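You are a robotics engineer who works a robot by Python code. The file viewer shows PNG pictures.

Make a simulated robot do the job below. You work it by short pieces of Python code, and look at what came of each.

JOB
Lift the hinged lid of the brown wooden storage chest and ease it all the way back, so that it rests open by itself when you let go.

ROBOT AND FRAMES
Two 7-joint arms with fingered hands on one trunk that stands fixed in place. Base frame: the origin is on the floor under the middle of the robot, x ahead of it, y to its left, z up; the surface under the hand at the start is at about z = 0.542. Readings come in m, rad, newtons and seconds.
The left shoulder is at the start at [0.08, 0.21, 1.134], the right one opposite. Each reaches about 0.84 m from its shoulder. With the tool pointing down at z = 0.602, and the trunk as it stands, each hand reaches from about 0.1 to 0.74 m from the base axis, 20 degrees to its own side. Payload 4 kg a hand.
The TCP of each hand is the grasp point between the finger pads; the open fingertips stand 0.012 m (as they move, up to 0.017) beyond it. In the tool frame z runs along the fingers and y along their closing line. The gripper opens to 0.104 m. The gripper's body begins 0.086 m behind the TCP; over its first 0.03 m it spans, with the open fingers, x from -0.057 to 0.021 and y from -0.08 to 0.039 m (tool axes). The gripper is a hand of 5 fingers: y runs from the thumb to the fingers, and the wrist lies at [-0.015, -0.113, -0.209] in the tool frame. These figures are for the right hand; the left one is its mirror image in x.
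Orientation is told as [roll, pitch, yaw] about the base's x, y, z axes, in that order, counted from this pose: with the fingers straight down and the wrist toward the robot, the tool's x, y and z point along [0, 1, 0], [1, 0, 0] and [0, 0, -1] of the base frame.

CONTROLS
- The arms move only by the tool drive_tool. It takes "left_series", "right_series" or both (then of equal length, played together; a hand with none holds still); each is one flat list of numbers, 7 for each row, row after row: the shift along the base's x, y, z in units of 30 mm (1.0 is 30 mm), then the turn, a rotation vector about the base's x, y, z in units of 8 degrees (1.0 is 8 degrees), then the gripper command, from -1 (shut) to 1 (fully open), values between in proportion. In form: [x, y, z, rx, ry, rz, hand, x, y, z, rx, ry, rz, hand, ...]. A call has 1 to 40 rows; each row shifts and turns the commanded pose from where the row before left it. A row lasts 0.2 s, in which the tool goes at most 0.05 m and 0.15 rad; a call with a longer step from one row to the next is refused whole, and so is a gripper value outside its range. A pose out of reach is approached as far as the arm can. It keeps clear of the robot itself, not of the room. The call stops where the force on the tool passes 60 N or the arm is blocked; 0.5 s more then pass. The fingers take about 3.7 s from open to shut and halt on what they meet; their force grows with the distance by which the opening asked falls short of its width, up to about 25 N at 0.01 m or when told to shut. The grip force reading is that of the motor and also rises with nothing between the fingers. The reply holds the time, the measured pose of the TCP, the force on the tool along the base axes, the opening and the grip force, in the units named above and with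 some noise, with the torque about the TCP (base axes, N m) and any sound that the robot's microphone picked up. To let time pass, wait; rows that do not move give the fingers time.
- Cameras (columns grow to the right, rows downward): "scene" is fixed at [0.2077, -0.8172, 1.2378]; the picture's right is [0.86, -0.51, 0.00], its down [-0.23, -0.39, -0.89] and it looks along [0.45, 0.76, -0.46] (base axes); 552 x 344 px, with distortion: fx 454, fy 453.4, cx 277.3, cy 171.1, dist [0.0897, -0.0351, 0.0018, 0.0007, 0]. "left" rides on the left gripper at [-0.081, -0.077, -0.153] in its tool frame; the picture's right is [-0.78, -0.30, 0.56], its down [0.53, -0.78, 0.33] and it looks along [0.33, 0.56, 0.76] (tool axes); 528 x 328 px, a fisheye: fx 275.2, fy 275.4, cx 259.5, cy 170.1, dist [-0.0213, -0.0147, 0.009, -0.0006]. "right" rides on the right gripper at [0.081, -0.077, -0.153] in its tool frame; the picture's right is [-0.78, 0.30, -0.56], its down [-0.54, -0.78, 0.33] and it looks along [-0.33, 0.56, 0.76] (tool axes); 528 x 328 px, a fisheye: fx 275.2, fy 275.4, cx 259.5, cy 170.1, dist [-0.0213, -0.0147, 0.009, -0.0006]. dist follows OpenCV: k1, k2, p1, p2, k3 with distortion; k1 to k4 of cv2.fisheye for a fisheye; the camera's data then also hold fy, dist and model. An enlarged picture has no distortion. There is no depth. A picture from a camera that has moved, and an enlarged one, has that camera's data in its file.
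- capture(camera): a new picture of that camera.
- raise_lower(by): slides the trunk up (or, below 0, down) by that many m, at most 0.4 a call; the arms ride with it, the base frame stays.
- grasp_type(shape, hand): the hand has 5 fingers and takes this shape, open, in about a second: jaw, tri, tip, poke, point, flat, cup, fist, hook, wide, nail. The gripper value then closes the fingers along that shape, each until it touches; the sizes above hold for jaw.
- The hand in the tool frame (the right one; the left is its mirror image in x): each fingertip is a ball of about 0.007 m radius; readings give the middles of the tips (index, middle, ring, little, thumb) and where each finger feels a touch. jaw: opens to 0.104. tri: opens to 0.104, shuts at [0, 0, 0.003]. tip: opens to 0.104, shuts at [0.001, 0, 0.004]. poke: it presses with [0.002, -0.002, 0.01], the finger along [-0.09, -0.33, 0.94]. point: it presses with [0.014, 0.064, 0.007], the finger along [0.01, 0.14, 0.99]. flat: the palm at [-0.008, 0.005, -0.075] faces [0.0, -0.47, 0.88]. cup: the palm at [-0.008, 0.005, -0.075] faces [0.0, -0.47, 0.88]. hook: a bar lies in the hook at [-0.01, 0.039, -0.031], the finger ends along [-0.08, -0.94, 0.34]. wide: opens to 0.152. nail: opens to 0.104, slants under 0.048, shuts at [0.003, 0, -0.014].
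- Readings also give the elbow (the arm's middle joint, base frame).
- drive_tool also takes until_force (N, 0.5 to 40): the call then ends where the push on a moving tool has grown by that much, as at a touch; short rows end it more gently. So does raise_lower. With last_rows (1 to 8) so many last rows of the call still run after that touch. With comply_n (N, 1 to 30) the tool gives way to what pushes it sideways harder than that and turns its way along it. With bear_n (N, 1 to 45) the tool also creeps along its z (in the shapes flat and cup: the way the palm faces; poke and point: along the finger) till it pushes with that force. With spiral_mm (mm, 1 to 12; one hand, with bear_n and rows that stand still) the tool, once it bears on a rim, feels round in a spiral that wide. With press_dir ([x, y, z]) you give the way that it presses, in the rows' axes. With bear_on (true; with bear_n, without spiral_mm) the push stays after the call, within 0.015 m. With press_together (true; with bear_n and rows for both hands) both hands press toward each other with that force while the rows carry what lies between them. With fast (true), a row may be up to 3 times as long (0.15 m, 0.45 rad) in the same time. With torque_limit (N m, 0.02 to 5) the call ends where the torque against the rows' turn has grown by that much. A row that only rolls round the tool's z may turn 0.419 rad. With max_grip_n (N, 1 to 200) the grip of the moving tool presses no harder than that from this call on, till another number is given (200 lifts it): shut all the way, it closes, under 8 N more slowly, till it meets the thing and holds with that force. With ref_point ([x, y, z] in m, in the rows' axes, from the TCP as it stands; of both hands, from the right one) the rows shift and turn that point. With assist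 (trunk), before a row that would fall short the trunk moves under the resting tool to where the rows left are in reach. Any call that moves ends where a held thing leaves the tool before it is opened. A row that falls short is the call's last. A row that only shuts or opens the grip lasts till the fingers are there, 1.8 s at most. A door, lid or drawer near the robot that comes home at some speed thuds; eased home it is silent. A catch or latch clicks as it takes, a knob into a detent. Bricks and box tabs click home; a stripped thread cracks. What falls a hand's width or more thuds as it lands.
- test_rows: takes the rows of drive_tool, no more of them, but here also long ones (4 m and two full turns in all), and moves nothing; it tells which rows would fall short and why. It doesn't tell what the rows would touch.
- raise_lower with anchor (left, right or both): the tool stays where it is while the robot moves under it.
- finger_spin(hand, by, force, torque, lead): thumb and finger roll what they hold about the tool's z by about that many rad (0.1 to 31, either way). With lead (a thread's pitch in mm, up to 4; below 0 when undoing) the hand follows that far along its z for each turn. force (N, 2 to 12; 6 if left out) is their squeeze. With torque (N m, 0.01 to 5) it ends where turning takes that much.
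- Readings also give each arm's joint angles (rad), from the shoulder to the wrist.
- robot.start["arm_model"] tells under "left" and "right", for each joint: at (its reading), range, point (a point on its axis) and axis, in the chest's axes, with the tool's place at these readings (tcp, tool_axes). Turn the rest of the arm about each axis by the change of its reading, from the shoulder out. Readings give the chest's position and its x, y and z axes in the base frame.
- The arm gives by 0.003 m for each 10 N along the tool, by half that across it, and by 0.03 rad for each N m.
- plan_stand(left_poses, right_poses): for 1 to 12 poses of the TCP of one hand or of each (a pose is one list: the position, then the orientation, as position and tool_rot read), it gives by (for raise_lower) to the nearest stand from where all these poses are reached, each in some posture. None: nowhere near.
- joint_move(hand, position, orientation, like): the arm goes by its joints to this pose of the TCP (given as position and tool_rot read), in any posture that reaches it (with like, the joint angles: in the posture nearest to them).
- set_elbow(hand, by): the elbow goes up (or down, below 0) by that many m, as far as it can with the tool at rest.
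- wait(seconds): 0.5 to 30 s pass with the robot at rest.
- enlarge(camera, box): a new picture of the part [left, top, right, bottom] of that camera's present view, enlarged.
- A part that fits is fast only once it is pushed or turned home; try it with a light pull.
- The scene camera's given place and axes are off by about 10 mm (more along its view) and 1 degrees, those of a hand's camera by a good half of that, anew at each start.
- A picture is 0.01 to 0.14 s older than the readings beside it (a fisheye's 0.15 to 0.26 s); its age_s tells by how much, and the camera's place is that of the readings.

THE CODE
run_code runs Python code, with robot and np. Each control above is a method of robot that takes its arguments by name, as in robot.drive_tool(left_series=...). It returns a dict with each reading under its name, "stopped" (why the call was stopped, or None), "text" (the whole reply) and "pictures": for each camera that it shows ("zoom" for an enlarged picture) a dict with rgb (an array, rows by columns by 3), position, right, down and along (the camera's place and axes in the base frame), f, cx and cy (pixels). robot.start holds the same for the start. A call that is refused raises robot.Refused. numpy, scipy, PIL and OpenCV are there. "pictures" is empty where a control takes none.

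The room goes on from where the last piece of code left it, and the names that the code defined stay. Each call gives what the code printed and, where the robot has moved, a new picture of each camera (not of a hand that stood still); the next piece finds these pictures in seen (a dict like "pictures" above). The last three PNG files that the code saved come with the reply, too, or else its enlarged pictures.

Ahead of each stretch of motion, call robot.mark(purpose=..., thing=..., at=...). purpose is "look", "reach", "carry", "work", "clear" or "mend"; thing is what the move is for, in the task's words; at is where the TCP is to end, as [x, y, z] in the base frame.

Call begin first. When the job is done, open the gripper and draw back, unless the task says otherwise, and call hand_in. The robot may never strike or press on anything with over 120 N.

Request:
begin()

```text
The code runs in /workdir/runs/start0.
time_s: 0.0
left_position: [0.5627, 0.1269, 1.0479]
left_tool_rot: [0.002, 0.001, 0.0]
left_wrist_force: [0.0, -0.6, 0.6]
left_ft_torque: [0.04, -0.01, 0.03]
left_gripper_width: 0.1038
left_gripper_force: 0.0
left_shape: jaw
left_fingertips: [[-0.0058, 0.0571, 0.003], [0.0107, 0.0586, 0.0041], [0.0281, 0.0599, 0.0001], [0.0428, 0.0568, -0.0193], [0.0003, -0.0591, 0.0018]]
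left_joint angles: [-0.353, 1.119, 0.229, 1.587, -0.349, -2.009, -0.079]
left_elbow: [0.3249, 0.1165, 0.9841]
right_position: [0.4178, -0.3788, 1.0401]
right_tool_rot: [-0.001, 0.001, 0.001]
right_wrist_force: [0.8, 0.1, -0.6]
right_ft_torque: [-0.04, 0.0, -0.02]
right_gripper_width: 0.1037
right_gripper_force: 0.1
right_shape: jaw
right_fingertips: [[0.0057, 0.0577, 0.0024], [-0.0104, 0.0594, 0.0043], [-0.0283, 0.0593, -0.0003], [-0.0434, 0.0568, -0.0189], [0.0001, -0.0589, 0.0018]]
right_joint angles: [1.155, 1.107, -0.531, 1.929, 1.044, -2.014, 0.161]
right_elbow: [0.1789, -0.4492, 0.9821]
trunk travel left (down, up): [-0.509, 0.331]
chest position: [0.003, -0.0019, 1.1334]
chest axes: [[1.0, 0.0004, -0.0026], [-0.0004, 1.0, 0.0012], [0.0026, -0.0012, 1.0]]
at 0 s; pictures: scene, right, left
```

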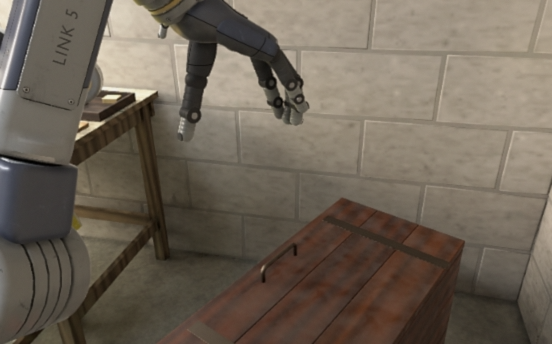

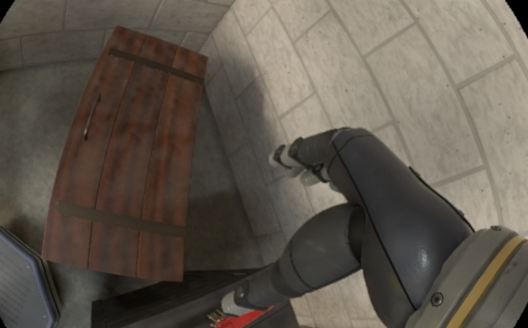

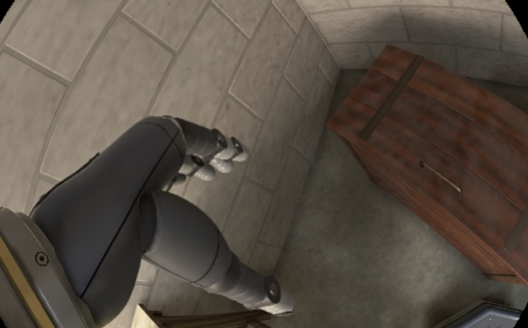

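```python
import numpy as np, cv2
from PIL import Image
S=robot.start
print(S.keys())
for k,p in S['pictures'].items():
    print(k,{a:(np.round(b,4).tolist() if not isinstance(b,str) else b) for a,b in p.items() if a!='rgb'})
    Image.fromarray(p['rgb']).resize((p['rgb'].shape[1]*3,p['rgb'].shape[0]*3),Image.LANCZOS).save(f's_{k}.png')
print(S['arm_model'])
```

```text
dict_keys(['stopped', 'text', 'time_s', 'left_position', 'left_tool_rot', 'left_wrist_force', 'left_ft_torque', 'left_gripper_width', 'left_gripper_force', 'left_shape', 'left_fingertips', 'left_joint angles', 'left_elbow', 'right_position', 'right_tool_rot', 'right_wrist_force', 'right_ft_torque', 'right_gripper_width', 'right_gripper_force', 'right_shape', 'right_fingertips', 'right_joint angles', 'right_elbow', 'trunk travel left (down, up)', 'chest position', 'chest axes', 'pictures', 'arm_model'])
scene {'position': [0.2077, -0.8172, 1.2378], 'right': [0.8594, -0.5113, 0.0], 'down': [-0.2348, -0.3946, -0.8883], 'along': [0.4542, 0.7634, -0.4592], 'f': 454.0, 'cx': 277.3, 'cy': 171.1, 'fy': 453.4, 'dist': [0.0897, -0.0351, 0.0018, 0.0007, 0.0], 'model': 'radial', 'age_s': 0.101}
right {'position': [0.3413, -0.2965, 1.1917], 'right': [0.2997, -0.7761, 0.5548], 'down': [-0.777, -0.536, -0.3302], 'along': [0.5536, -0.3321, -0.7637], 'f': 275.2, 'cx': 259.5, 'cy': 170.1, 'fy': 275.4, 'dist': [-0.0213, -0.0147, 0.009, -0.0006], 'model': 'fisheye', 'age_s': 0.165}
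left {'position': [0.4856, 0.0448, 1.2011], 'right': [-0.2954, -0.7765, -0.5565], 'down': [-0.7787, 0.5332, -0.3307], 'along': [0.5535, 0.3356, -0.7622], 'f': 275.2, 'cx': 259.5, 'cy': 170.1, 'fy': 275.4, 'dist': [-0.0213, -0.0147, 0.009, -0.0006], 'model': 'fisheye', 'age_s': 0.228}
{'left': {'at': [-0.35238, 1.11823, 0.22916, 1.58598, -0.34872, -2.00818, -0.07819], 'range': [[-1.8675, 1.8675], [-1.15192, 2.16421], [-2.56563, 2.56563], [0.03491, 2.56563], [-2.86234, 2.86234], [-2.00713, 2.00713], [-3.00197, 3.00197]], 'point': [[0.0769, 0.2114, 0.07], [0.0771, 0.2113, 0.0], [0.1531, 0.1834, -0.0391], [0.3211, 0.1167, -0.1479], [0.3485, 0.1298, -0.0547], [0.4429, 0.1445, 0.1256], [0.4853, 0.1445, 0.0698]], 'axis': [[-0.0026, 0.0012, 1.0], [-0.3451, -0.9386, 0.0002], [-0.8452, 0.3109, 0.4347], [-0.2434, -0.9481, 0.2049], [-0.4629, -0.0721, -0.8835], [0.0625, -0.9969, 0.0485], [-0.6048, 0.0008, 0.7963]], 'slides': [False, False, False, False, False, False, False], 'tcp': [0.5572, 0.1293, -0.0832], 'tool_axes': [[-0.0003, 1.0, -0.0013], [1.0, 0.0003, 0.0038], [0.0038, -0.0013, -1.0]]}, 'right': {'at': [1.15506, 1.10602, -0.52971, 1.92772, 1.04388, -2.01341, 0.16109], 'range': [[-1.8675, 1.8675], [-1.15192, 2.16421], [-2.56563, 2.56563], [0.03491, 2.56563], [-2.86234, 2.86234], [-2.00713, 2.00713], [-3.00197, 3.00197]], 'point': [[0.0769, -0.2086, 0.0705], [0.0771, -0.2087, 0.0005], [0.1097, -0.2823, -0.0396], [0.1734, -0.4512, -0.1488], [0.2056, -0.4207, -0.0613], [0.2976, -0.3909, 0.1183], [0.34, -0.3909, 0.0625]], 'axis': [[0.0026, -0.0012, -1.0], [-0.9148, -0.4039, -0.0019], [0.3622, -0.8183, -0.4463], [-0.6991, -0.5552, 0.4506], [0.4511, 0.1464, 0.8804], [0.128, -0.9869, 0.0986], [0.6049, -0.0011, -0.7963]], 'slides': [False, False, False, False, False, False, False], 'tcp':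 [0.4119, -0.3762, -0.0906], 'tool_axes': [[-0.0003, 1.0, -0.0016], [1.0, 0.0003, 0.0039], [0.0039, -0.0016, -1.0]]}}
at 0 s; pictures: s_scene.png, s_right.png, s_left.png
```

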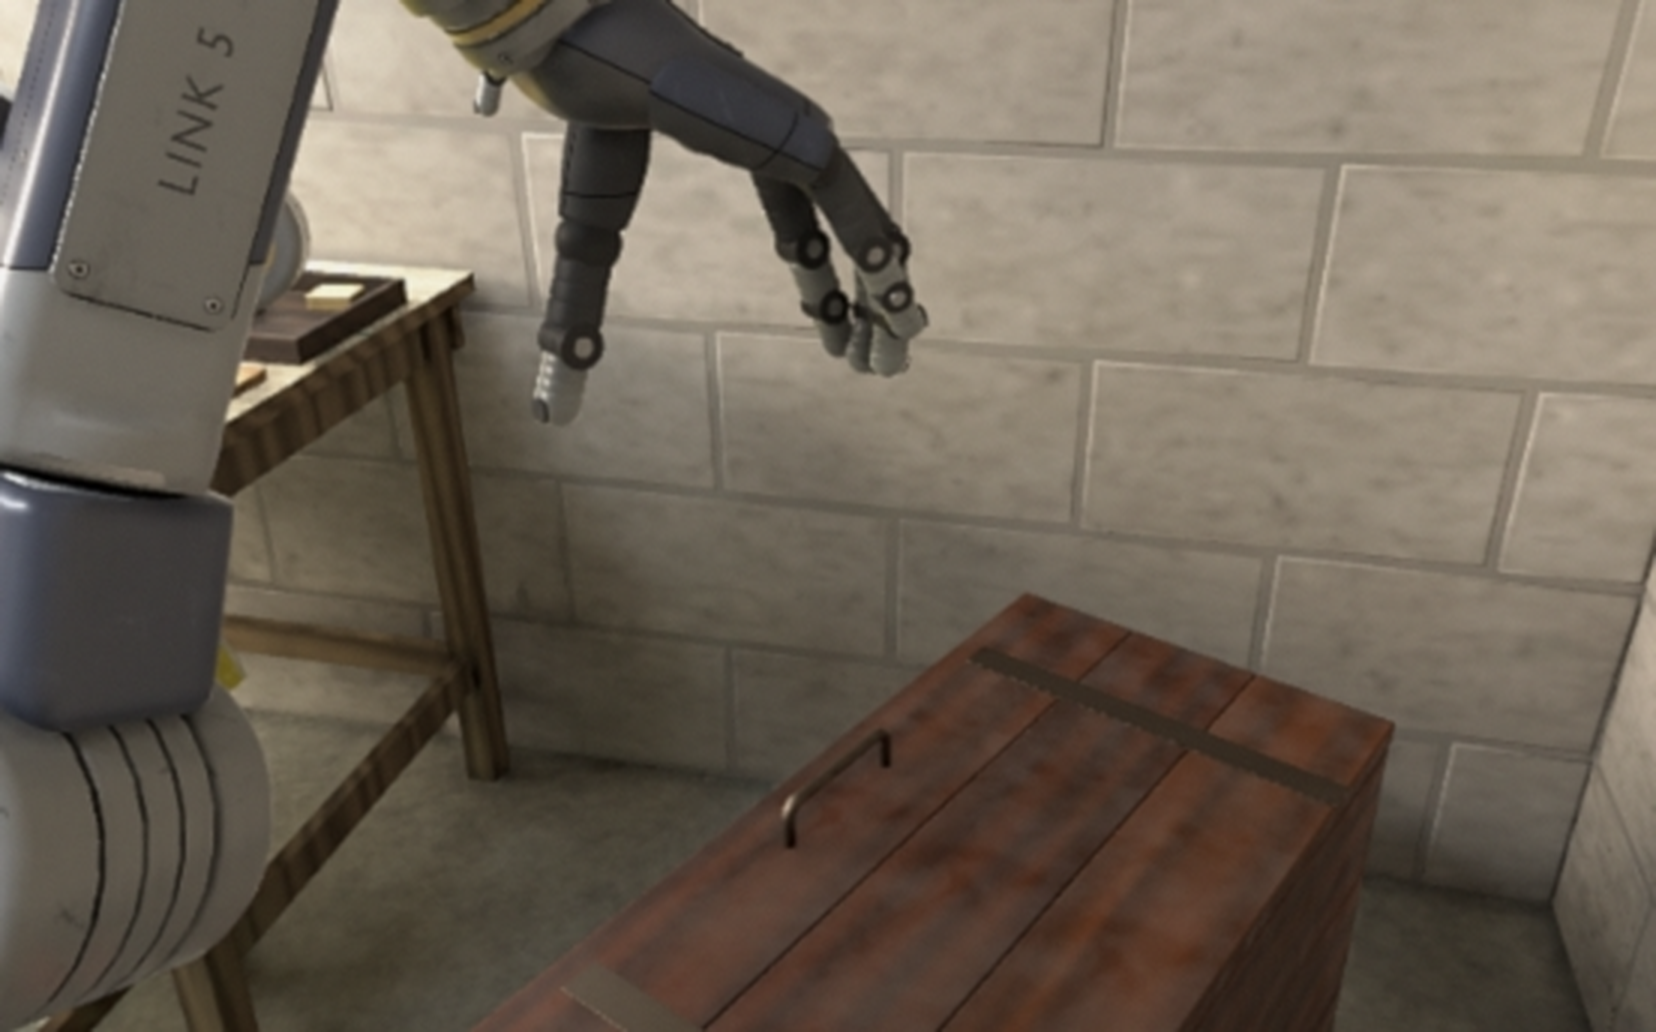

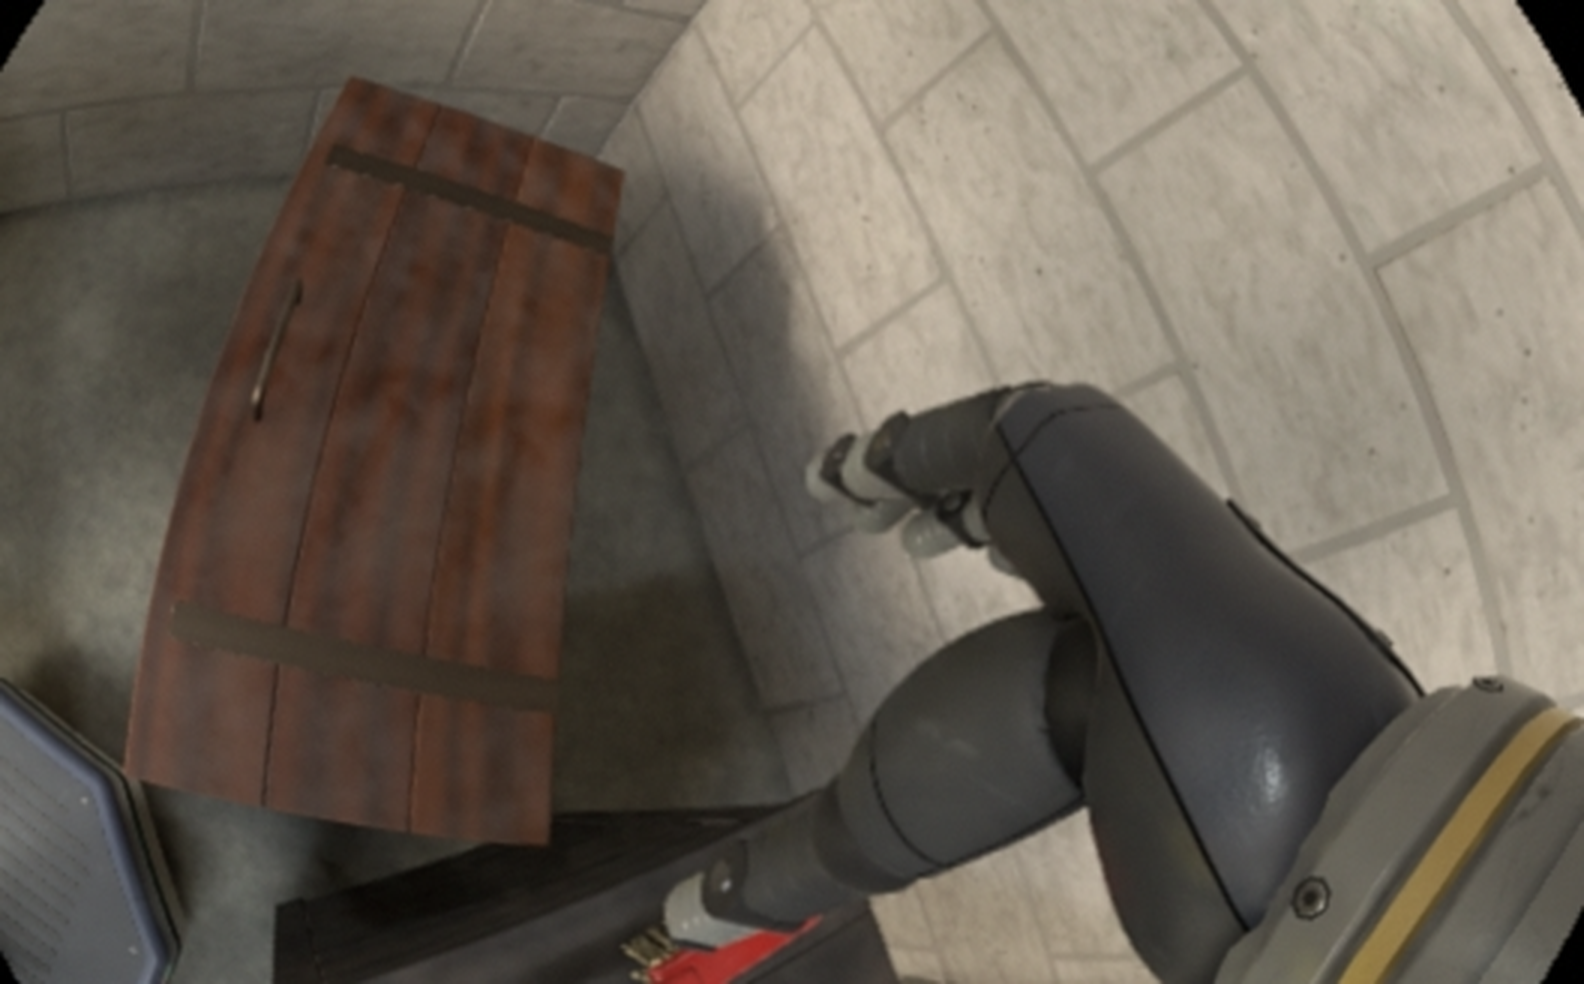

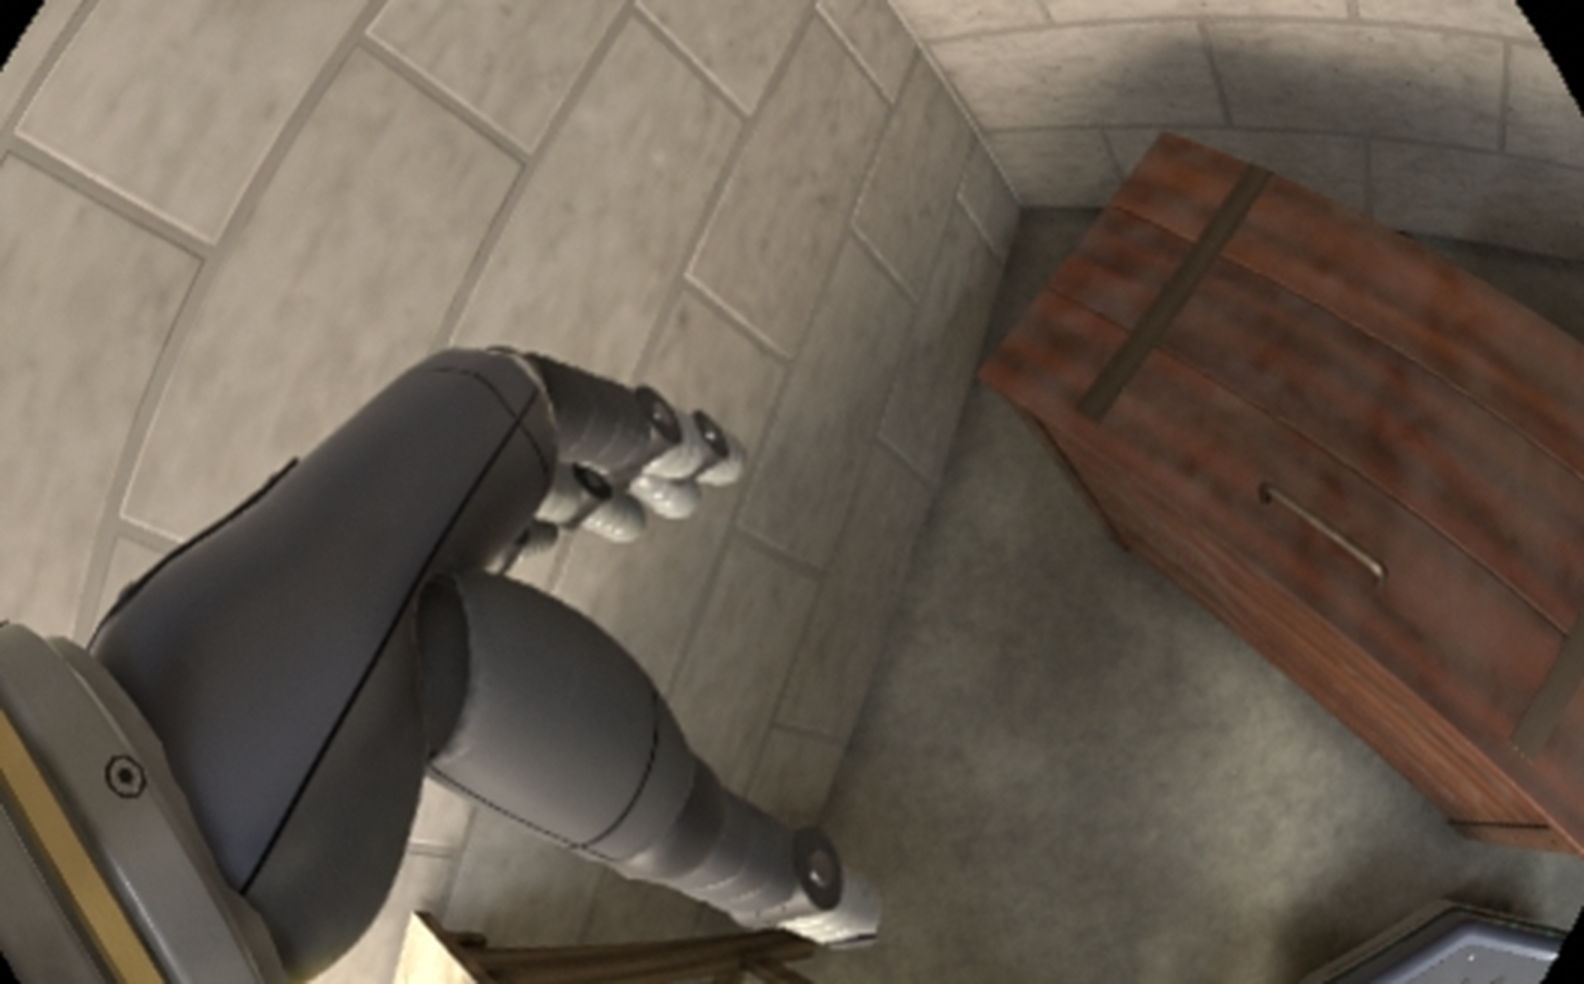

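```python
def ray(p,uv):
    K=np.array([[p['f'],0,p['cx']],[0,p.get('fy',p['f']),p['cy']],[0,0,1.]])
    pt=np.array([[uv]],float)
    m=p.get('model')
    if m=='fisheye': n=cv2.fisheye.undistortPoints(pt,K,np.array(p['dist'],float))[0,0]
    elif m=='radial': n=cv2.undistortPoints(pt,K,np.array(p['dist'],float))[0,0]
    else: n=np.array([(uv[0]-p['cx'])/K[0,0],(uv[1]-p['cy'])/K[1,1]])
    d=n[0]*np.array(p['right'])+n[1]*np.array(p['down'])+np.array(p['along'])
    return np.array(p['position'],float),d/np.linalg.norm(d)
def proj(p,X):
    X=np.atleast_2d(X)-np.array(p['position'])
    c=X@np.array([p['right'],p['down'],p['along']]).T
    K=np.array([[p['f'],0,p['cx']],[0,p.get('fy',p['f']),p['cy']],[0,0,1.]])
    m=p.get('model')
    if m=='fisheye': return cv2.fisheye.projectPoints(c[:,None,:].copy(),np.zeros(3),np.zeros(3),K,np.array(p['dist'],float))[0][:,0]
    return cv2.projectPoints(c[:,None,:].copy(),np.zeros(3),np.zeros(3),K,np.array(p['dist'] if m=='radial' else [0,0,0,0,0],float))[0][:,0]
def tri(rs):
    A=np.zeros((3,3));b=np.zeros(3)
    for o,d in rs:
        M=np.eye(3)-np.outer(d,d);A+=M;b+=M@o
    X=np.linalg.solve(A,b)
    return X,[round(float(np.linalg.norm(np.cross(X-o,d))),4) for o,d in rs]
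def onz(r,z):
    o,d=r;return o+d*(z-o[2])/d[2]
P=S['pictures']
def u(a): return ((a[0]+.5)/3-.5,(a[1]+.5)/3-.5)
pts={'FL':dict(scene=(1027,593),right=(352,76),left=(979,374)),
'BL':dict(scene=(1394,724),right=(624,172),left=(1164,131)),
'FR':dict(right=(126,778)),'BR':dict(right=(549,846)),
'hfar':dict(scene=(886,766),right=(297,302),left=(1264,502)),
'hnear':dict(scene=(790,846),right=(258,420),left=(1372,582)),
'hfartop':dict(scene=(882,733),right=(297,284),left=(1267,487)),
'hneartop':dict(scene=(790,803),right=(257,398),left=(1382,573)),
'strapL':dict(scene=(977,655),right=(333,157),left=(1090,413)),
'strapR':dict(scene=(575,980),right=(173,622),left=(1527,750)),
}
for k,v in pts.items():
    rs=[ray(P[c],u(a)) for c,a in v.items()]
    if len(rs)>1: X,e=tri(rs);print(k,X.round(4),e)
    print('   ',k,[onz(r,0.542).round(3).tolist() for r in rs])
z1=robot.enlarge(camera='scene',box=[235,225,325,300])
z2=robot.enlarge(camera='right',box=[50,75,140,155])
z3=robot.enlarge(camera='left',box=[395,140,485,215])
for z in (z1,z2,z3): print({a:(np.round(b,4).tolist() if not isinstance(b,str) else b) for a,b in z['pictures']['zoom'].items() if a!='rgb'},z['pictures']['zoom']['rgb'].shape)
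```

```text
FL [0.9634 0.0825 0.5478] [0.0034, 0.0017, 0.003]
    FL [[0.975, 0.093, 0.542], [0.968, 0.084, 0.542], [0.964, 0.084, 0.542]]
BL [ 1.0899 -0.2413  0.5458] [0.0073, 0.0053, 0.0021]
    BL [[1.107, -0.235, 0.542], [1.086, -0.24, 0.542], [1.091, -0.242, 0.542]]
    FR [[0.287, -0.176, 0.542]]
    BR [[0.411, -0.497, 0.542]]
hfar [ 0.7006 -0.0698  0.5422] [0.0027, 0.0019, 0.0031]
    hfar [[0.704, -0.068, 0.542], [0.701, -0.072, 0.542], [0.698, -0.068, 0.542]]
hnear [ 0.5905 -0.1112  0.5391] [0.0017, 0.0029, 0.0016]
    hnear [[0.59, -0.112, 0.542], [0.588, -0.115, 0.542], [0.591, -0.109, 0.542]]
hfartop [ 0.6957 -0.0714  0.5786] [0.0018, 0.0014, 0.0011]
    hfartop [[0.725, -0.029, 0.542], [0.716, -0.059, 0.542], [0.707, -0.077, 0.542]]
hneartop [ 0.5878 -0.1121  0.5816] [0.0026, 0.0015, 0.0031]
    hneartop [[0.614, -0.068, 0.542], [0.604, -0.102, 0.542], [0.592, -0.12, 0.542]]
strapL [0.855  0.0149 0.5498] [0.0025, 0.0031, 0.0015]
    strapL [[0.865, 0.028, 0.542], [0.859, 0.015, 0.542], [0.859, 0.016, 0.542]]
strapR [ 0.4055 -0.154   0.5467] [0.0029, 0.0048, 0.0024]
    strapR [[0.404, -0.152, 0.542], [0.41, -0.151, 0.542], [0.403, -0.157, 0.542]]
{'position': [0.2077, -0.8172, 1.2378], 'right': [0.8594, -0.5113, 0.0], 'down': [-0.2348, -0.3946, -0.8883], 'along': [0.4542, 0.7634, -0.4592], 'f': 2119.8, 'cx': 263.5, 'cy': -251.2, 'age_s': 0.101} (347, 552, 3)
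{'position': [0.3413, -0.2965, 1.1917], 'right': [0.2997, -0.7761, 0.5548], 'down': [-0.777, -0.536, -0.3302], 'along': [0.5536, -0.3321, -0.7637], 'f': 916.5, 'cx': 955.7, 'cy': 507.7, 'age_s': 0.165} (528, 528, 3)
{'position': [0.4856, 0.0448, 1.2011], 'right': [-0.2954, -0.7765, -0.5565], 'down': [-0.7787, 0.5332, -0.3307], 'along': [0.5535, 0.3356, -0.7622], 'f': 908.0, 'cx': -491.0, 'cy': 230.0, 'age_s': 0.228} (528, 528, 3)
at 0 s; pictures: 002_zoom.png, 003_zoom.png, 004_zoom.png
```

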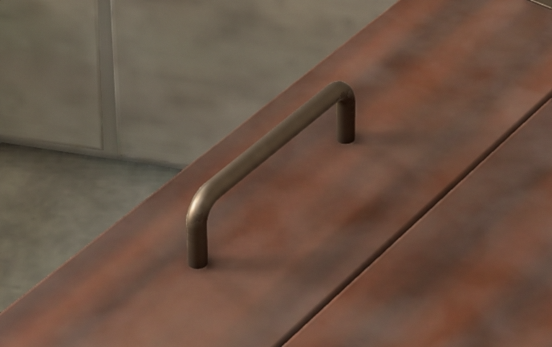

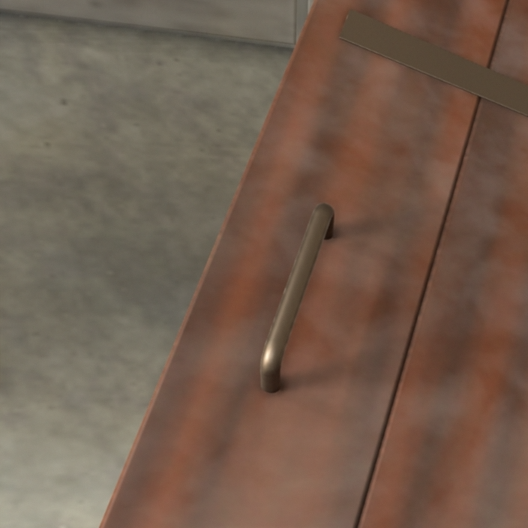

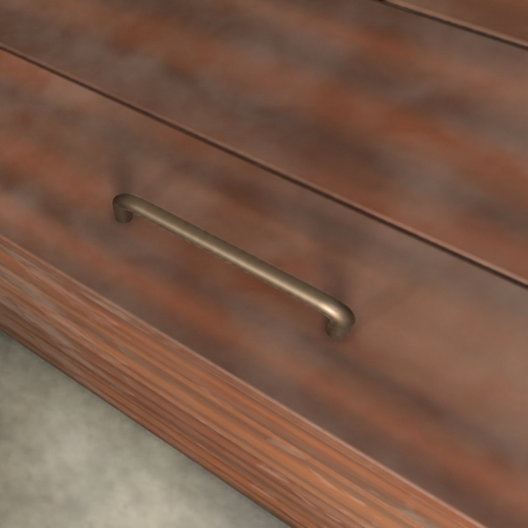

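```python
Z1,Z2,Z3=[z['pictures']['zoom'] for z in (z1,z2,z3)]
for nm,(a_,b_,c_) in dict(farfoot=((346,139),(326,234),(123,216)),nearfoot=((198,263),(270,386),(338,329)),fartop=((344,86),(325,208),(121,199)),neartop=((196,206),(270,368),(347,316))).items():
    X,e=tri([ray(Z1,a_),ray(Z2,b_),ray(Z3,c_)]);print(nm,X.round(4),e)
z4=robot.enlarge(camera='scene',box=[380,220,500,344])
z5=robot.enlarge(camera='left',box=[315,95,415,195])
z6=robot.enlarge(camera='left',box=[428,200,528,300])
for z in (z4,z5,z6): print({a:(np.round(b,4).tolist() if not isinstance(b,str) else b) for a,b in z['pictures']['zoom'].items() if a!='rgb'},z['pictures']['zoom']['rgb'].shape)
for i,z in enumerate((z4,z5,z6)):
    im=z['pictures']['zoom']['rgb'];im=(255*(im/255.)**0.65).astype('uint8')
    Image.fromarray(im).resize((im.shape[1]*2,im.shape[0]*2),Image.LANCZOS).save(f'z{i}.png')
```

```text
farfoot [ 0.6999 -0.0714  0.5443] [0.0022, 0.0015, 0.0027]
nearfoot [ 0.5874 -0.1142  0.5442] [0.0014, 0.0006, 0.0019]
fartop [ 0.6982 -0.071   0.5779] [0.0027, 0.0023, 0.0024]
neartop [ 0.586  -0.1147  0.5779] [0.0028, 0.0022, 0.0024]
{'position': [0.2077, -0.8172, 1.2378], 'right': [0.8594, -0.5113, 0.0], 'down': [-0.2348, -0.3946, -0.8883], 'along': [0.4542, 0.7634, -0.4592], 'f': 1286.9, 'cx': -176.1, 'cy': -135.4, 'age_s': 0.101} (347, 552, 3)
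{'position': [0.4856, 0.0448, 1.2011], 'right': [-0.2954, -0.7765, -0.5565], 'down': [-0.7787, 0.5332, -0.3307], 'along': [0.5535, 0.3356, -0.7622], 'f': 1154.9, 'cx': -237.2, 'cy': 389.0, 'age_s': 0.228} (528, 528, 3)
{'position': [0.4856, 0.0448, 1.2011], 'right': [-0.2954, -0.7765, -0.5565], 'down': [-0.7787, 0.5332, -0.3307], 'along': [0.5535, 0.3356, -0.7622], 'f': 261.7, 'cx': -33.4, 'cy': -33.4, 'age_s': 0.228} (528, 528, 3)
at 0 s; pictures: z0.png, z1.png, z2.png
```

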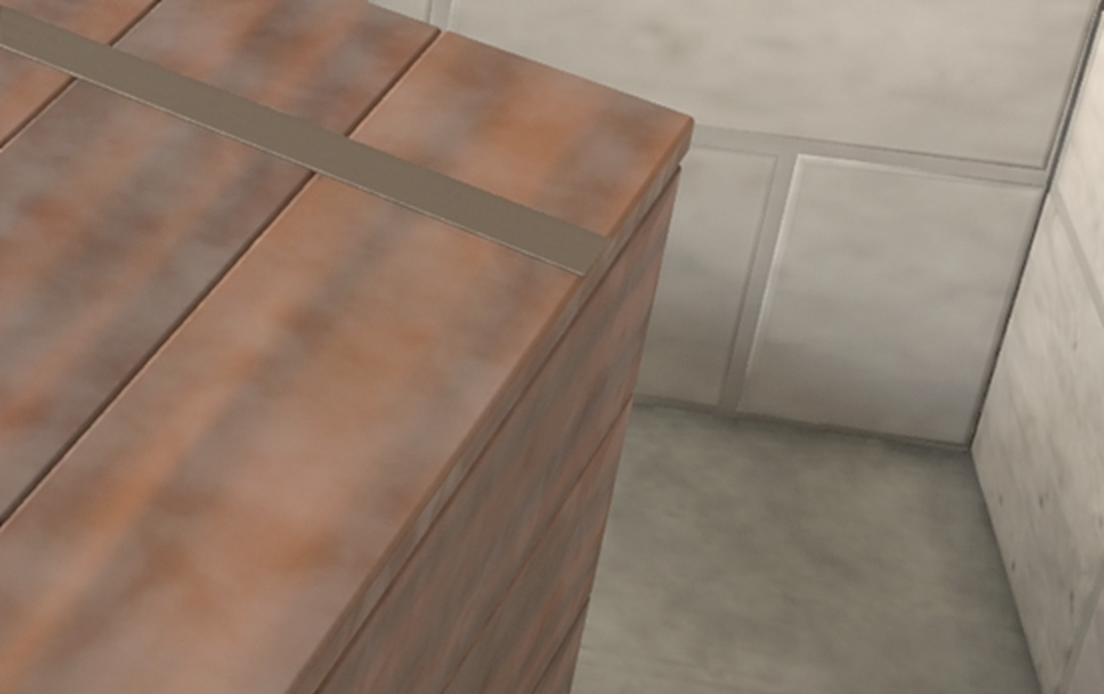

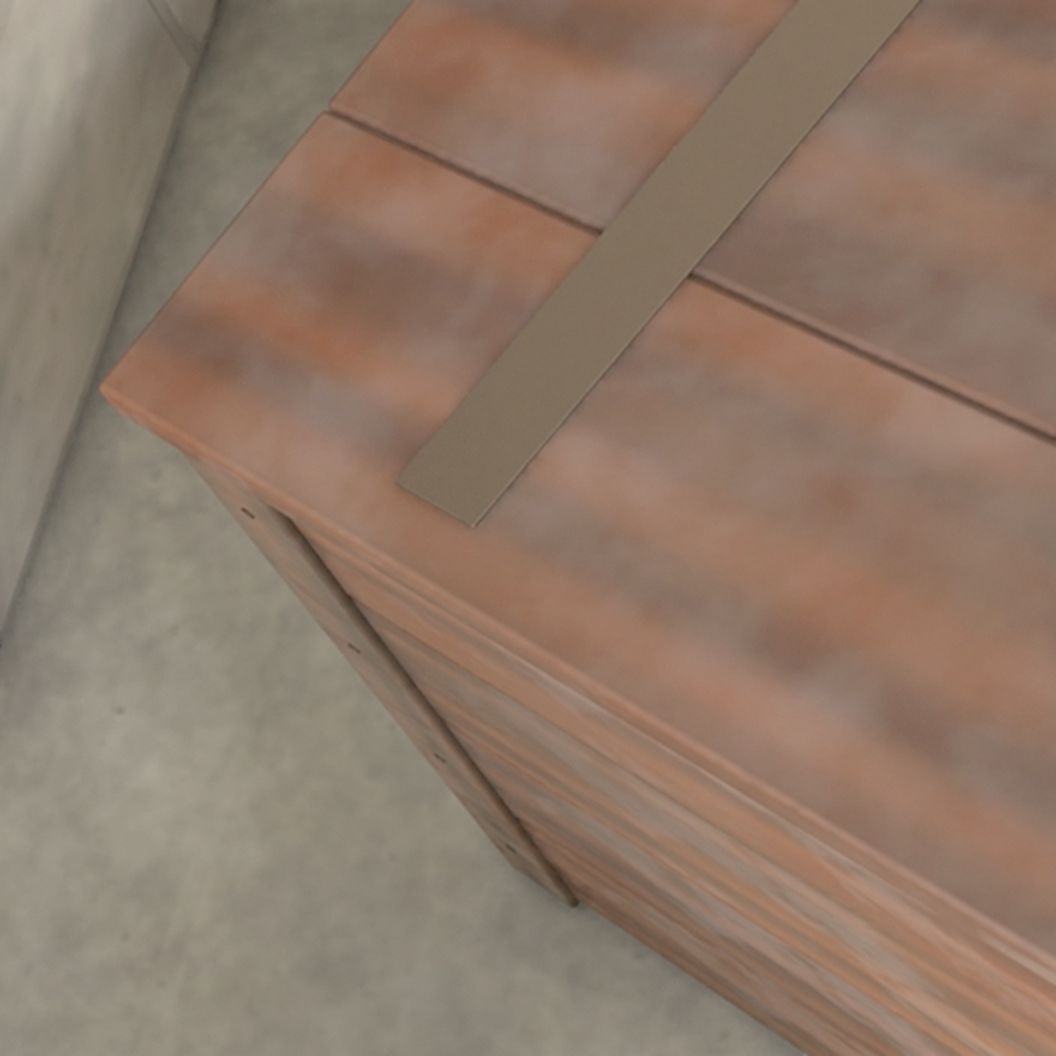

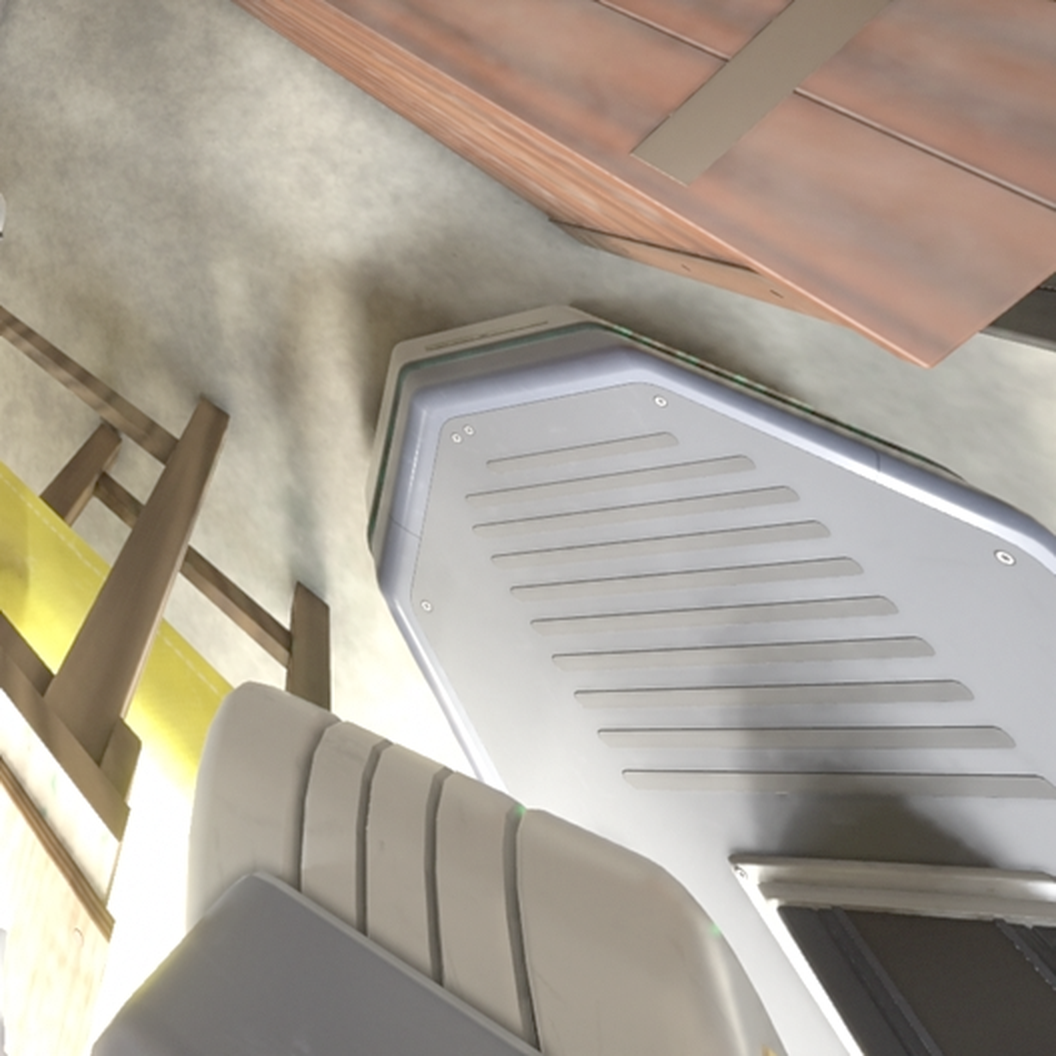

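```python
Z4,Z5,Z6=[z['pictures']['zoom'] for z in (z4,z5,z6)]
h=lambda a:((a[0]+.5)/2-.5,(a[1]+.5)/2-.5)
ang=np.radians(21.0);A=np.array([np.cos(ang),np.sin(ang),0]);B=np.array([np.sin(ang),-np.cos(ang),0]);Zv=np.array([0,0,1.])
H0=np.array([0.7485,-0.3685,0])
cf=lambda X:np.array([(X-H0)@A,(X-H0)@B,X[2]]).round(4)
print('left cam: FL top',cf(onz(ray(Z5,h((100,386))),.543)),'FR top',cf(onz(ray(Z6,h((931,367))),.543)))
print('floor far batten outer',cf(onz(ray(Z5,h((512,868))),0)),'inner',cf(onz(ray(Z5,h((572,907))),0)),'wall',cf(onz(ray(Z5,h((582,902))),0)),cf(onz(ray(Z5,h((803,1054))),0)))
print('floor near batten',cf(onz(ray(Z6,h((549,221))),0)),cf(onz(ray(Z6,h((585,246))),0)),'wall',cf(onz(ray(Z6,h((236,0))),0)))
for k,v in pts.items():
    if k in('FL','BL','FR','BR','strapL','strapR'): print(k,{c:cf(onz(ray(P[c],u(a)),.543)).tolist() for c,a in v.items()})
for X in ([0.6999,-0.0714,0.5443],[0.5874,-0.1142,0.5442]): print('handle',cf(np.array(X)))
# lid thickness from scene
Xc=onz(ray(Z4,h((693,118))),.543);print(cf(Xc))
for dz in (0,.016,.018,.02,.022): print(dz,proj(Z4,Xc-dz*Zv)*2)
print('room corner',cf(onz(ray(P['scene'],u((1553,903))),0)),cf(onz(ray(P['left'],u((1020,207))),0)))
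print('back wall',cf(onz(ray(P['right'],u((790,795))),0)),cf(onz(ray(P['right'],u((690,480))),0)))
for px in ((276,903),(552,815),(790,805),(305,900),(330,984),(865,900),(650,970),(820,920)):
    print('shelf',px,[onz(ray(P['right'],u(px)),z).round(3).tolist() for z in (0,.4,.6,.8)])
z7=robot.enlarge(camera='right',box=[70,230,320,327])
z8=robot.enlarge(camera='right',box=[30,190,200,300])
for i,z in enumerate((z7,z8)):
    im=z['pictures']['zoom']['rgb'];im=(255*(im/255.)**0.55).astype('uint8')
    Image.fromarray(im).resize((im.shape[1]*2,im.shape[0]*2),Image.LANCZOS).save(f'z{i}.png')
```

```text
left cam: FL top [ 0.3629 -0.3469  0.543 ] FR top [-0.368  -0.3477  0.543 ]
floor far batten outer [ 0.3531 -0.3387  0.    ] inner [ 0.3171 -0.338   0.    ] wall [ 0.315  -0.3332  0.    ] [ 0.1916 -0.3343  0.    ]
floor near batten [-0.3292 -0.34    0.    ] [-0.3679 -0.3406  0.    ] wall [ 0.1685 -0.3262  0.    ]
FL {'scene': [0.3754, -0.3492, 0.543], 'right': [0.3657, -0.3436, 0.543], 'left': [0.3632, -0.3455, 0.543]}
BL {'scene': [0.3805, 0.0041, 0.543], 'right': [0.3605, 0.0007, 0.543], 'left': [0.3639, 0.004, 0.543]}
FR {'right': [-0.3617, -0.3452, 0.543]}
BR {'right': [-0.3606, -0.0016, 0.543]}
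strapL {'scene': [0.2498, -0.3271, 0.543], 'right': [0.2397, -0.3188, 0.543], 'left': [0.2405, -0.3196, 0.543]}
strapR {'scene': [-0.2445, -0.3248, 0.543], 'right': [-0.2378, -0.3244, 0.543], 'left': [-0.2465, -0.3217, 0.543]}
handle [ 0.0611 -0.2948  0.5443]
handle [-0.0593 -0.2951  0.5442]
[0.382  0.0046 0.543 ]
0 [[692.57007243 117.51819277]]
0.016 [[686.05678705 146.13665019]]
0.018 [[685.24833201 149.68888763]]
0.02 [[684.44113502 153.23559736]]
0.022 [[683.63519315 156.77679227]]
room corner [0.941  0.1067 0.    ] [0.9102 0.1045 0.    ]
back wall [-0.2606  0.603   0.    ] [0.2808 0.388  0.    ]
shelf (276, 903) [[0.205, -0.337, 0.0], [0.251, -0.324, 0.4], [0.274, -0.317, 0.6], [0.297, -0.31, 0.8]]
shelf (552, 815) [[0.515, -0.649, 0.0], [0.457, -0.531, 0.4], [0.428, -0.472, 0.6], [0.398, -0.412, 0.8]]
shelf (790, 805) [[0.705, -1.031, 0.0], [0.583, -0.785, 0.4], [0.522, -0.661, 0.6], [0.461, -0.538, 0.8]]
shelf (305, 900) [[0.231, -0.372, 0.0], [0.268, -0.347, 0.4], [0.286, -0.334, 0.6], [0.305, -0.321, 0.8]]
shelf (330, 984) [[0.134, -0.449, 0.0], [0.204, -0.398, 0.4], [0.238, -0.372, 0.6], [0.273, -0.346, 0.8]]
shelf (865, 900) [[0.599, -1.248, 0.0], [0.512, -0.929, 0.4], [0.469, -0.769, 0.6], [0.426, -0.609, 0.8]]
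shelf (650, 970) [[0.35, -0.889, 0.0], [0.347, -0.69, 0.4], [0.346, -0.59, 0.6], [0.344, -0.491, 0.8]]
shelf (820, 920) [[0.533, -1.165, 0.0], [0.469, -0.873, 0.4], [0.437, -0.728, 0.6], [0.404, -0.582, 0.8]]
at 0 s; pictures: z0.png, z1.png
```

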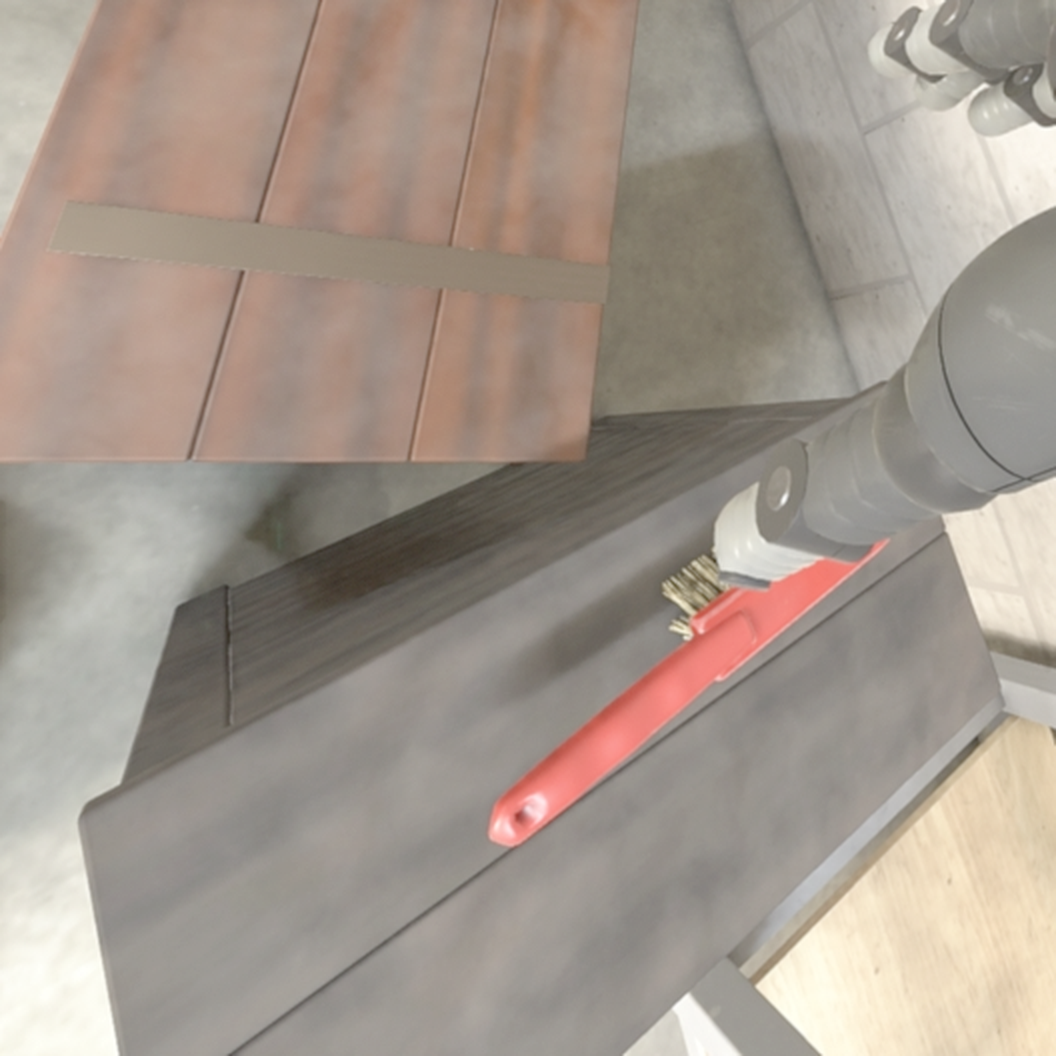

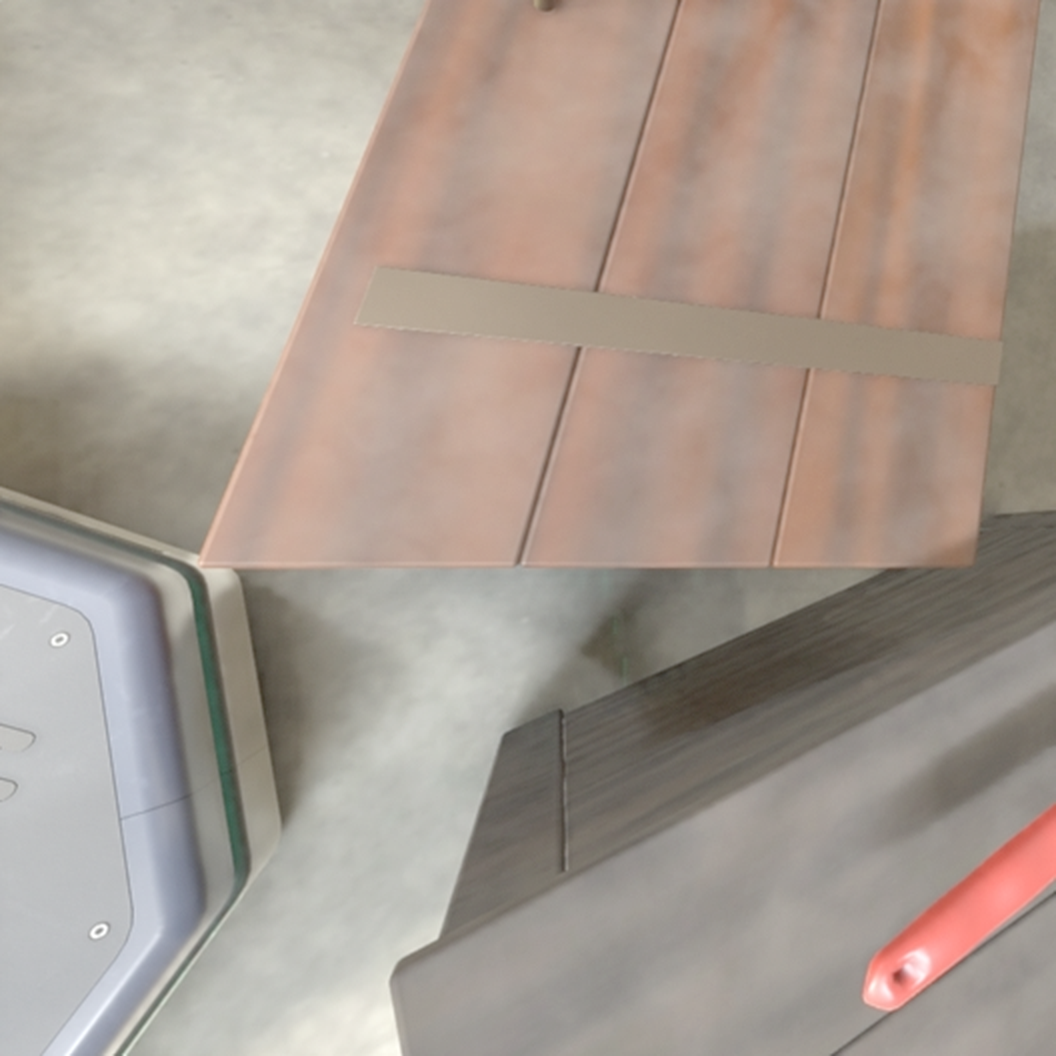

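```python
from scipy.spatial.transform import Rotation as Rot, Slerp
from scipy.optimize import least_squares
Z7=z7['pictures']['zoom']
for z in (0.4,.45,.5,.55): print(z,onz(ray(Z7,h((82,812))),z).round(3),onz(ray(Z7,h((490,835))),z).round(3),onz(ray(Z7,h((1003,705))),z).round(3))
print('floor',onz(ray(Z7,h((177,607))),0).round(3),onz(ray(Z7,h((520,463))),0).round(3))
AM=S['arm_model']
R0=np.array([[0,1,0],[1,0,0],[0,0,-1.]]).T
def rv(v): return Rot.from_rotvec(v).as_matrix()
def fk(side,q,cz):
    m=AM[side];R=np.eye(3);t=np.zeros(3);ps=[]
    for i in range(7):
        p=np.array(m['point'][i]);ax=np.array(m['axis'][i]);ax=ax/np.linalg.norm(ax)
        ps.append(R@p+t)
        Ri=cv2.Rodrigues(ax*(q[i]-m['at'][i]))[0]
        t=R@(p-Ri@p)+t;R=R@Ri
    c=np.array([0.003,-0.002,cz])
    return R@np.array(m['tcp'])+t+c,R@np.array(m['tool_axes']).T,np.array(ps)+c
def ik(side,p,R,cz,q0,w=0.002):
    lo,hi=np.array(AM[side]['range']).T
    q0=np.clip(q0,lo+1e-3,hi-1e-3)
    def f(q):
        pp,RR,_=fk(side,q,cz)
        return np.r_[pp-p,0.2*cv2.Rodrigues(RR@R.T)[0].ravel(),w*(q-q0)]
    r=least_squares(f,q0,bounds=(lo,hi),max_nfev=60)
    return r.x,np.linalg.norm(r.fun[:6])
HZ=0.523;TH=0.02
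Hh=H0+np.array([0,0,HZ])
def lid(th):
    t=np.radians(th);return -B*np.cos(t)+Zv*np.sin(t),B*np.sin(t)+Zv*np.cos(t)
def lp(th,a,r,hh):
    U,N=lid(th);return Hh+a*A+r*U+hh*N
def Lpose(th,lean,tilt,a=-0.015,depth=0.004):
    U,N=lid(th-lean)
    y=-U;z=-N*np.cos(np.radians(tilt))+A*np.sin(np.radians(tilt));x=np.cross(y,z)
    return lp(th,a,0.295,0.054)+depth*z,np.array([x,y,z]).T
def Rpose(th,psi,a=-0.34,r=0.29):
    U,N=lid(th);y=N;z=A*np.cos(np.radians(psi))-U*np.sin(np.radians(psi));x=np.cross(y,z)
    return lp(th,a,r,0.01),np.array([x,y,z]).T
np.set_printoptions(precision=3,suppress=True,linewidth=160)
for cz in (1.05,1.0,0.95):
  for lean,tilt in ((30,0),(30,15),(20,15)):
    q=np.array(AM['left']['at']);print('L',cz,lean,tilt)
    for th in (0,15,25,30,35,40):
        q,e=ik('left',*Lpose(th,lean,tilt),cz,q);print('  ',th,q,round(e,4))
```

```text
0.4 [ 0.143 -0.345  0.4  ] [ 0.179 -0.594  0.4  ] [ 0.375 -1.067  0.4  ]
0.45 [ 0.155 -0.342  0.45 ] [ 0.189 -0.576  0.45 ] [ 0.373 -1.018  0.45 ]
0.5 [ 0.168 -0.339  0.5  ] [ 0.199 -0.557  0.5  ] [ 0.371 -0.97   0.5  ]
0.55 [ 0.18  -0.335  0.55 ] [ 0.21  -0.538  0.55 ] [ 0.369 -0.921  0.55 ]
floor [ 0.201 -0.34   0.   ] [ 0.436 -0.589  0.   ]
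L 1.05 30 0
   0 [-0.26   0.947  1.044  0.035  0.512 -0.835 -2.045] 0.0116
   15 [-0.442  1.069  0.846  0.287  0.202 -0.931 -1.455] 0.0
   25 [-0.414  1.286  0.669  0.035  0.016 -0.88  -1.137] 0.0017
   30 [-0.456  1.338  0.603  0.035 -0.054 -0.902 -1.   ] 0.0126
   35 [-0.497  1.381  0.547  0.035 -0.112 -0.923 -0.888] 0.0268
   40 [-0.535  1.418  0.501  0.035 -0.162 -0.941 -0.797] 0.0438
L 1.05 30 15
   0 [-0.493  0.795  0.959  0.377  0.814 -0.767 -2.184] 0.0002
   15 [-0.666  0.886  0.826  0.673  0.239 -0.833 -1.486] 0.0
   25 [-0.653  1.06   0.69   0.548 -0.07  -0.896 -1.169] 0.0
   30 [-0.617  1.193  0.613  0.36  -0.194 -0.895 -1.024] 0.0
   35 [-0.559  1.38   0.52   0.035 -0.292 -0.823 -0.864] 0.0042
   40 [-0.595  1.414  0.474  0.035 -0.341 -0.853 -0.789] 0.0227
L 1.05 20 15
   0 [-0.508  0.783  0.66   0.463  0.69  -0.684 -1.823] 0.0002
   15 [-0.583  0.929  0.487  0.582  0.147 -0.854 -1.19 ] 0.0
   25 [-0.566  1.182  0.35   0.3   -0.06  -0.91  -0.942] 0.0
   30 [-0.556  1.358  0.285  0.035 -0.129 -0.863 -0.835] 0.0061
   35 [-0.591  1.395  0.244  0.035 -0.172 -0.903 -0.77 ] 0.0234
   40 [-0.623  1.426  0.211  0.035 -0.208 -0.934 -0.724] 0.0429
L 1.0 30 0
   0 [-0.366  0.93   0.893  0.3    0.596 -0.991 -1.842] 0.0002
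   15 [-0.501  1.048  0.718  0.511  0.262 -1.08  -1.314] 0.0
   25 [-0.472  1.277  0.574  0.251  0.077 -1.059 -1.06 ] 0.0
   30 [-0.453  1.421  0.508  0.035  0.008 -0.997 -0.946] 0.0066
   35 [-0.494  1.463  0.457  0.035 -0.045 -1.014 -0.847] 0.0224
   40 [-0.532  1.498  0.413  0.035 -0.09  -1.026 -0.766] 0.0406
L 1.0 30 15
   0 [-0.571  0.715  0.747  0.675  0.837 -0.821 -1.867] 0.0001
   15 [-0.642  0.866  0.612  0.823  0.283 -0.944 -1.295] 0.0
   25 [-0.629  1.069  0.493  0.661  0.025 -1.029 -1.056] 0.0
   30 [-0.61   1.211  0.432  0.472 -0.072 -1.034 -0.955] 0.0
   35 [-0.56   1.451  0.36   0.062 -0.15  -0.935 -0.838] 0.0001
   40 [-0.592  1.496  0.317  0.035 -0.195 -0.947 -0.772] 0.0194
L 1.0 20 15
   0 [-0.525  0.724  0.483  0.712  0.653 -0.781 -1.543] 0.0001
   15 [-0.559  0.93   0.332  0.725  0.196 -0.991 -1.069] 0.0
   25 [-0.562  1.195  0.224  0.435  0.028 -1.059 -0.891] 0.0
   30 [-0.553  1.443  0.17   0.035 -0.028 -0.967 -0.815] 0.0009
   35 [-0.589  1.478  0.132  0.035 -0.067 -0.999 -0.76 ] 0.0195
   40 [-0.621  1.507  0.1    0.035 -0.101 -1.022 -0.721] 0.0401
L 0.95 30 0
   0 [-0.456  0.883  0.772  0.581  0.643 -1.102 -1.628] 0.0001
   15 [-0.509  1.06   0.597  0.643  0.307 -1.19  -1.188] 0.0
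   25 [-0.484  1.306  0.47   0.36   0.138 -1.18  -0.983] 0.0
   30 [-0.45   1.505  0.412  0.035  0.079 -1.082 -0.897] 0.0036
   35 [-0.491  1.544  0.364  0.035  0.03  -1.094 -0.81 ] 0.0208
   40 [-0.53   1.577  0.324  0.035 -0.013 -1.102 -0.738] 0.0401
L 0.95 30 15
   0 [-0.571  0.679  0.592  0.871  0.799 -0.869 -1.619] 0.0001
   15 [-0.599  0.882  0.454  0.926  0.302 -1.048 -1.15 ] 0.0
   25 [-0.593  1.11   0.346  0.726  0.091 -1.141 -0.965] 0.0
   30 [-0.586  1.262  0.294  0.524  0.014 -1.144 -0.891] 0.0
   35 [-0.564  1.502  0.241  0.128 -0.045 -1.05  -0.815] 0.0001
   40 [-0.59   1.577  0.2    0.035 -0.086 -1.029 -0.758] 0.0189
L 0.95 20 15
   0 [-0.518  0.715  0.392  0.882  0.59  -0.882 -1.353] 0.0001
   15 [-0.538  0.968  0.249  0.818  0.21  -1.113 -0.986] 0.0
   25 [-0.551  1.246  0.154  0.501  0.07  -1.175 -0.851] 0.0
   30 [-0.556  1.493  0.11   0.103  0.024 -1.087 -0.799] 0.0001
   35 [-0.588  1.56   0.074  0.035 -0.013 -1.083 -0.753] 0.0185
   40 [-0.621  1.586  0.043  0.035 -0.045 -1.101 -0.719] 0.0399
at 0 s; pictures: none, as the robot has not moved
```

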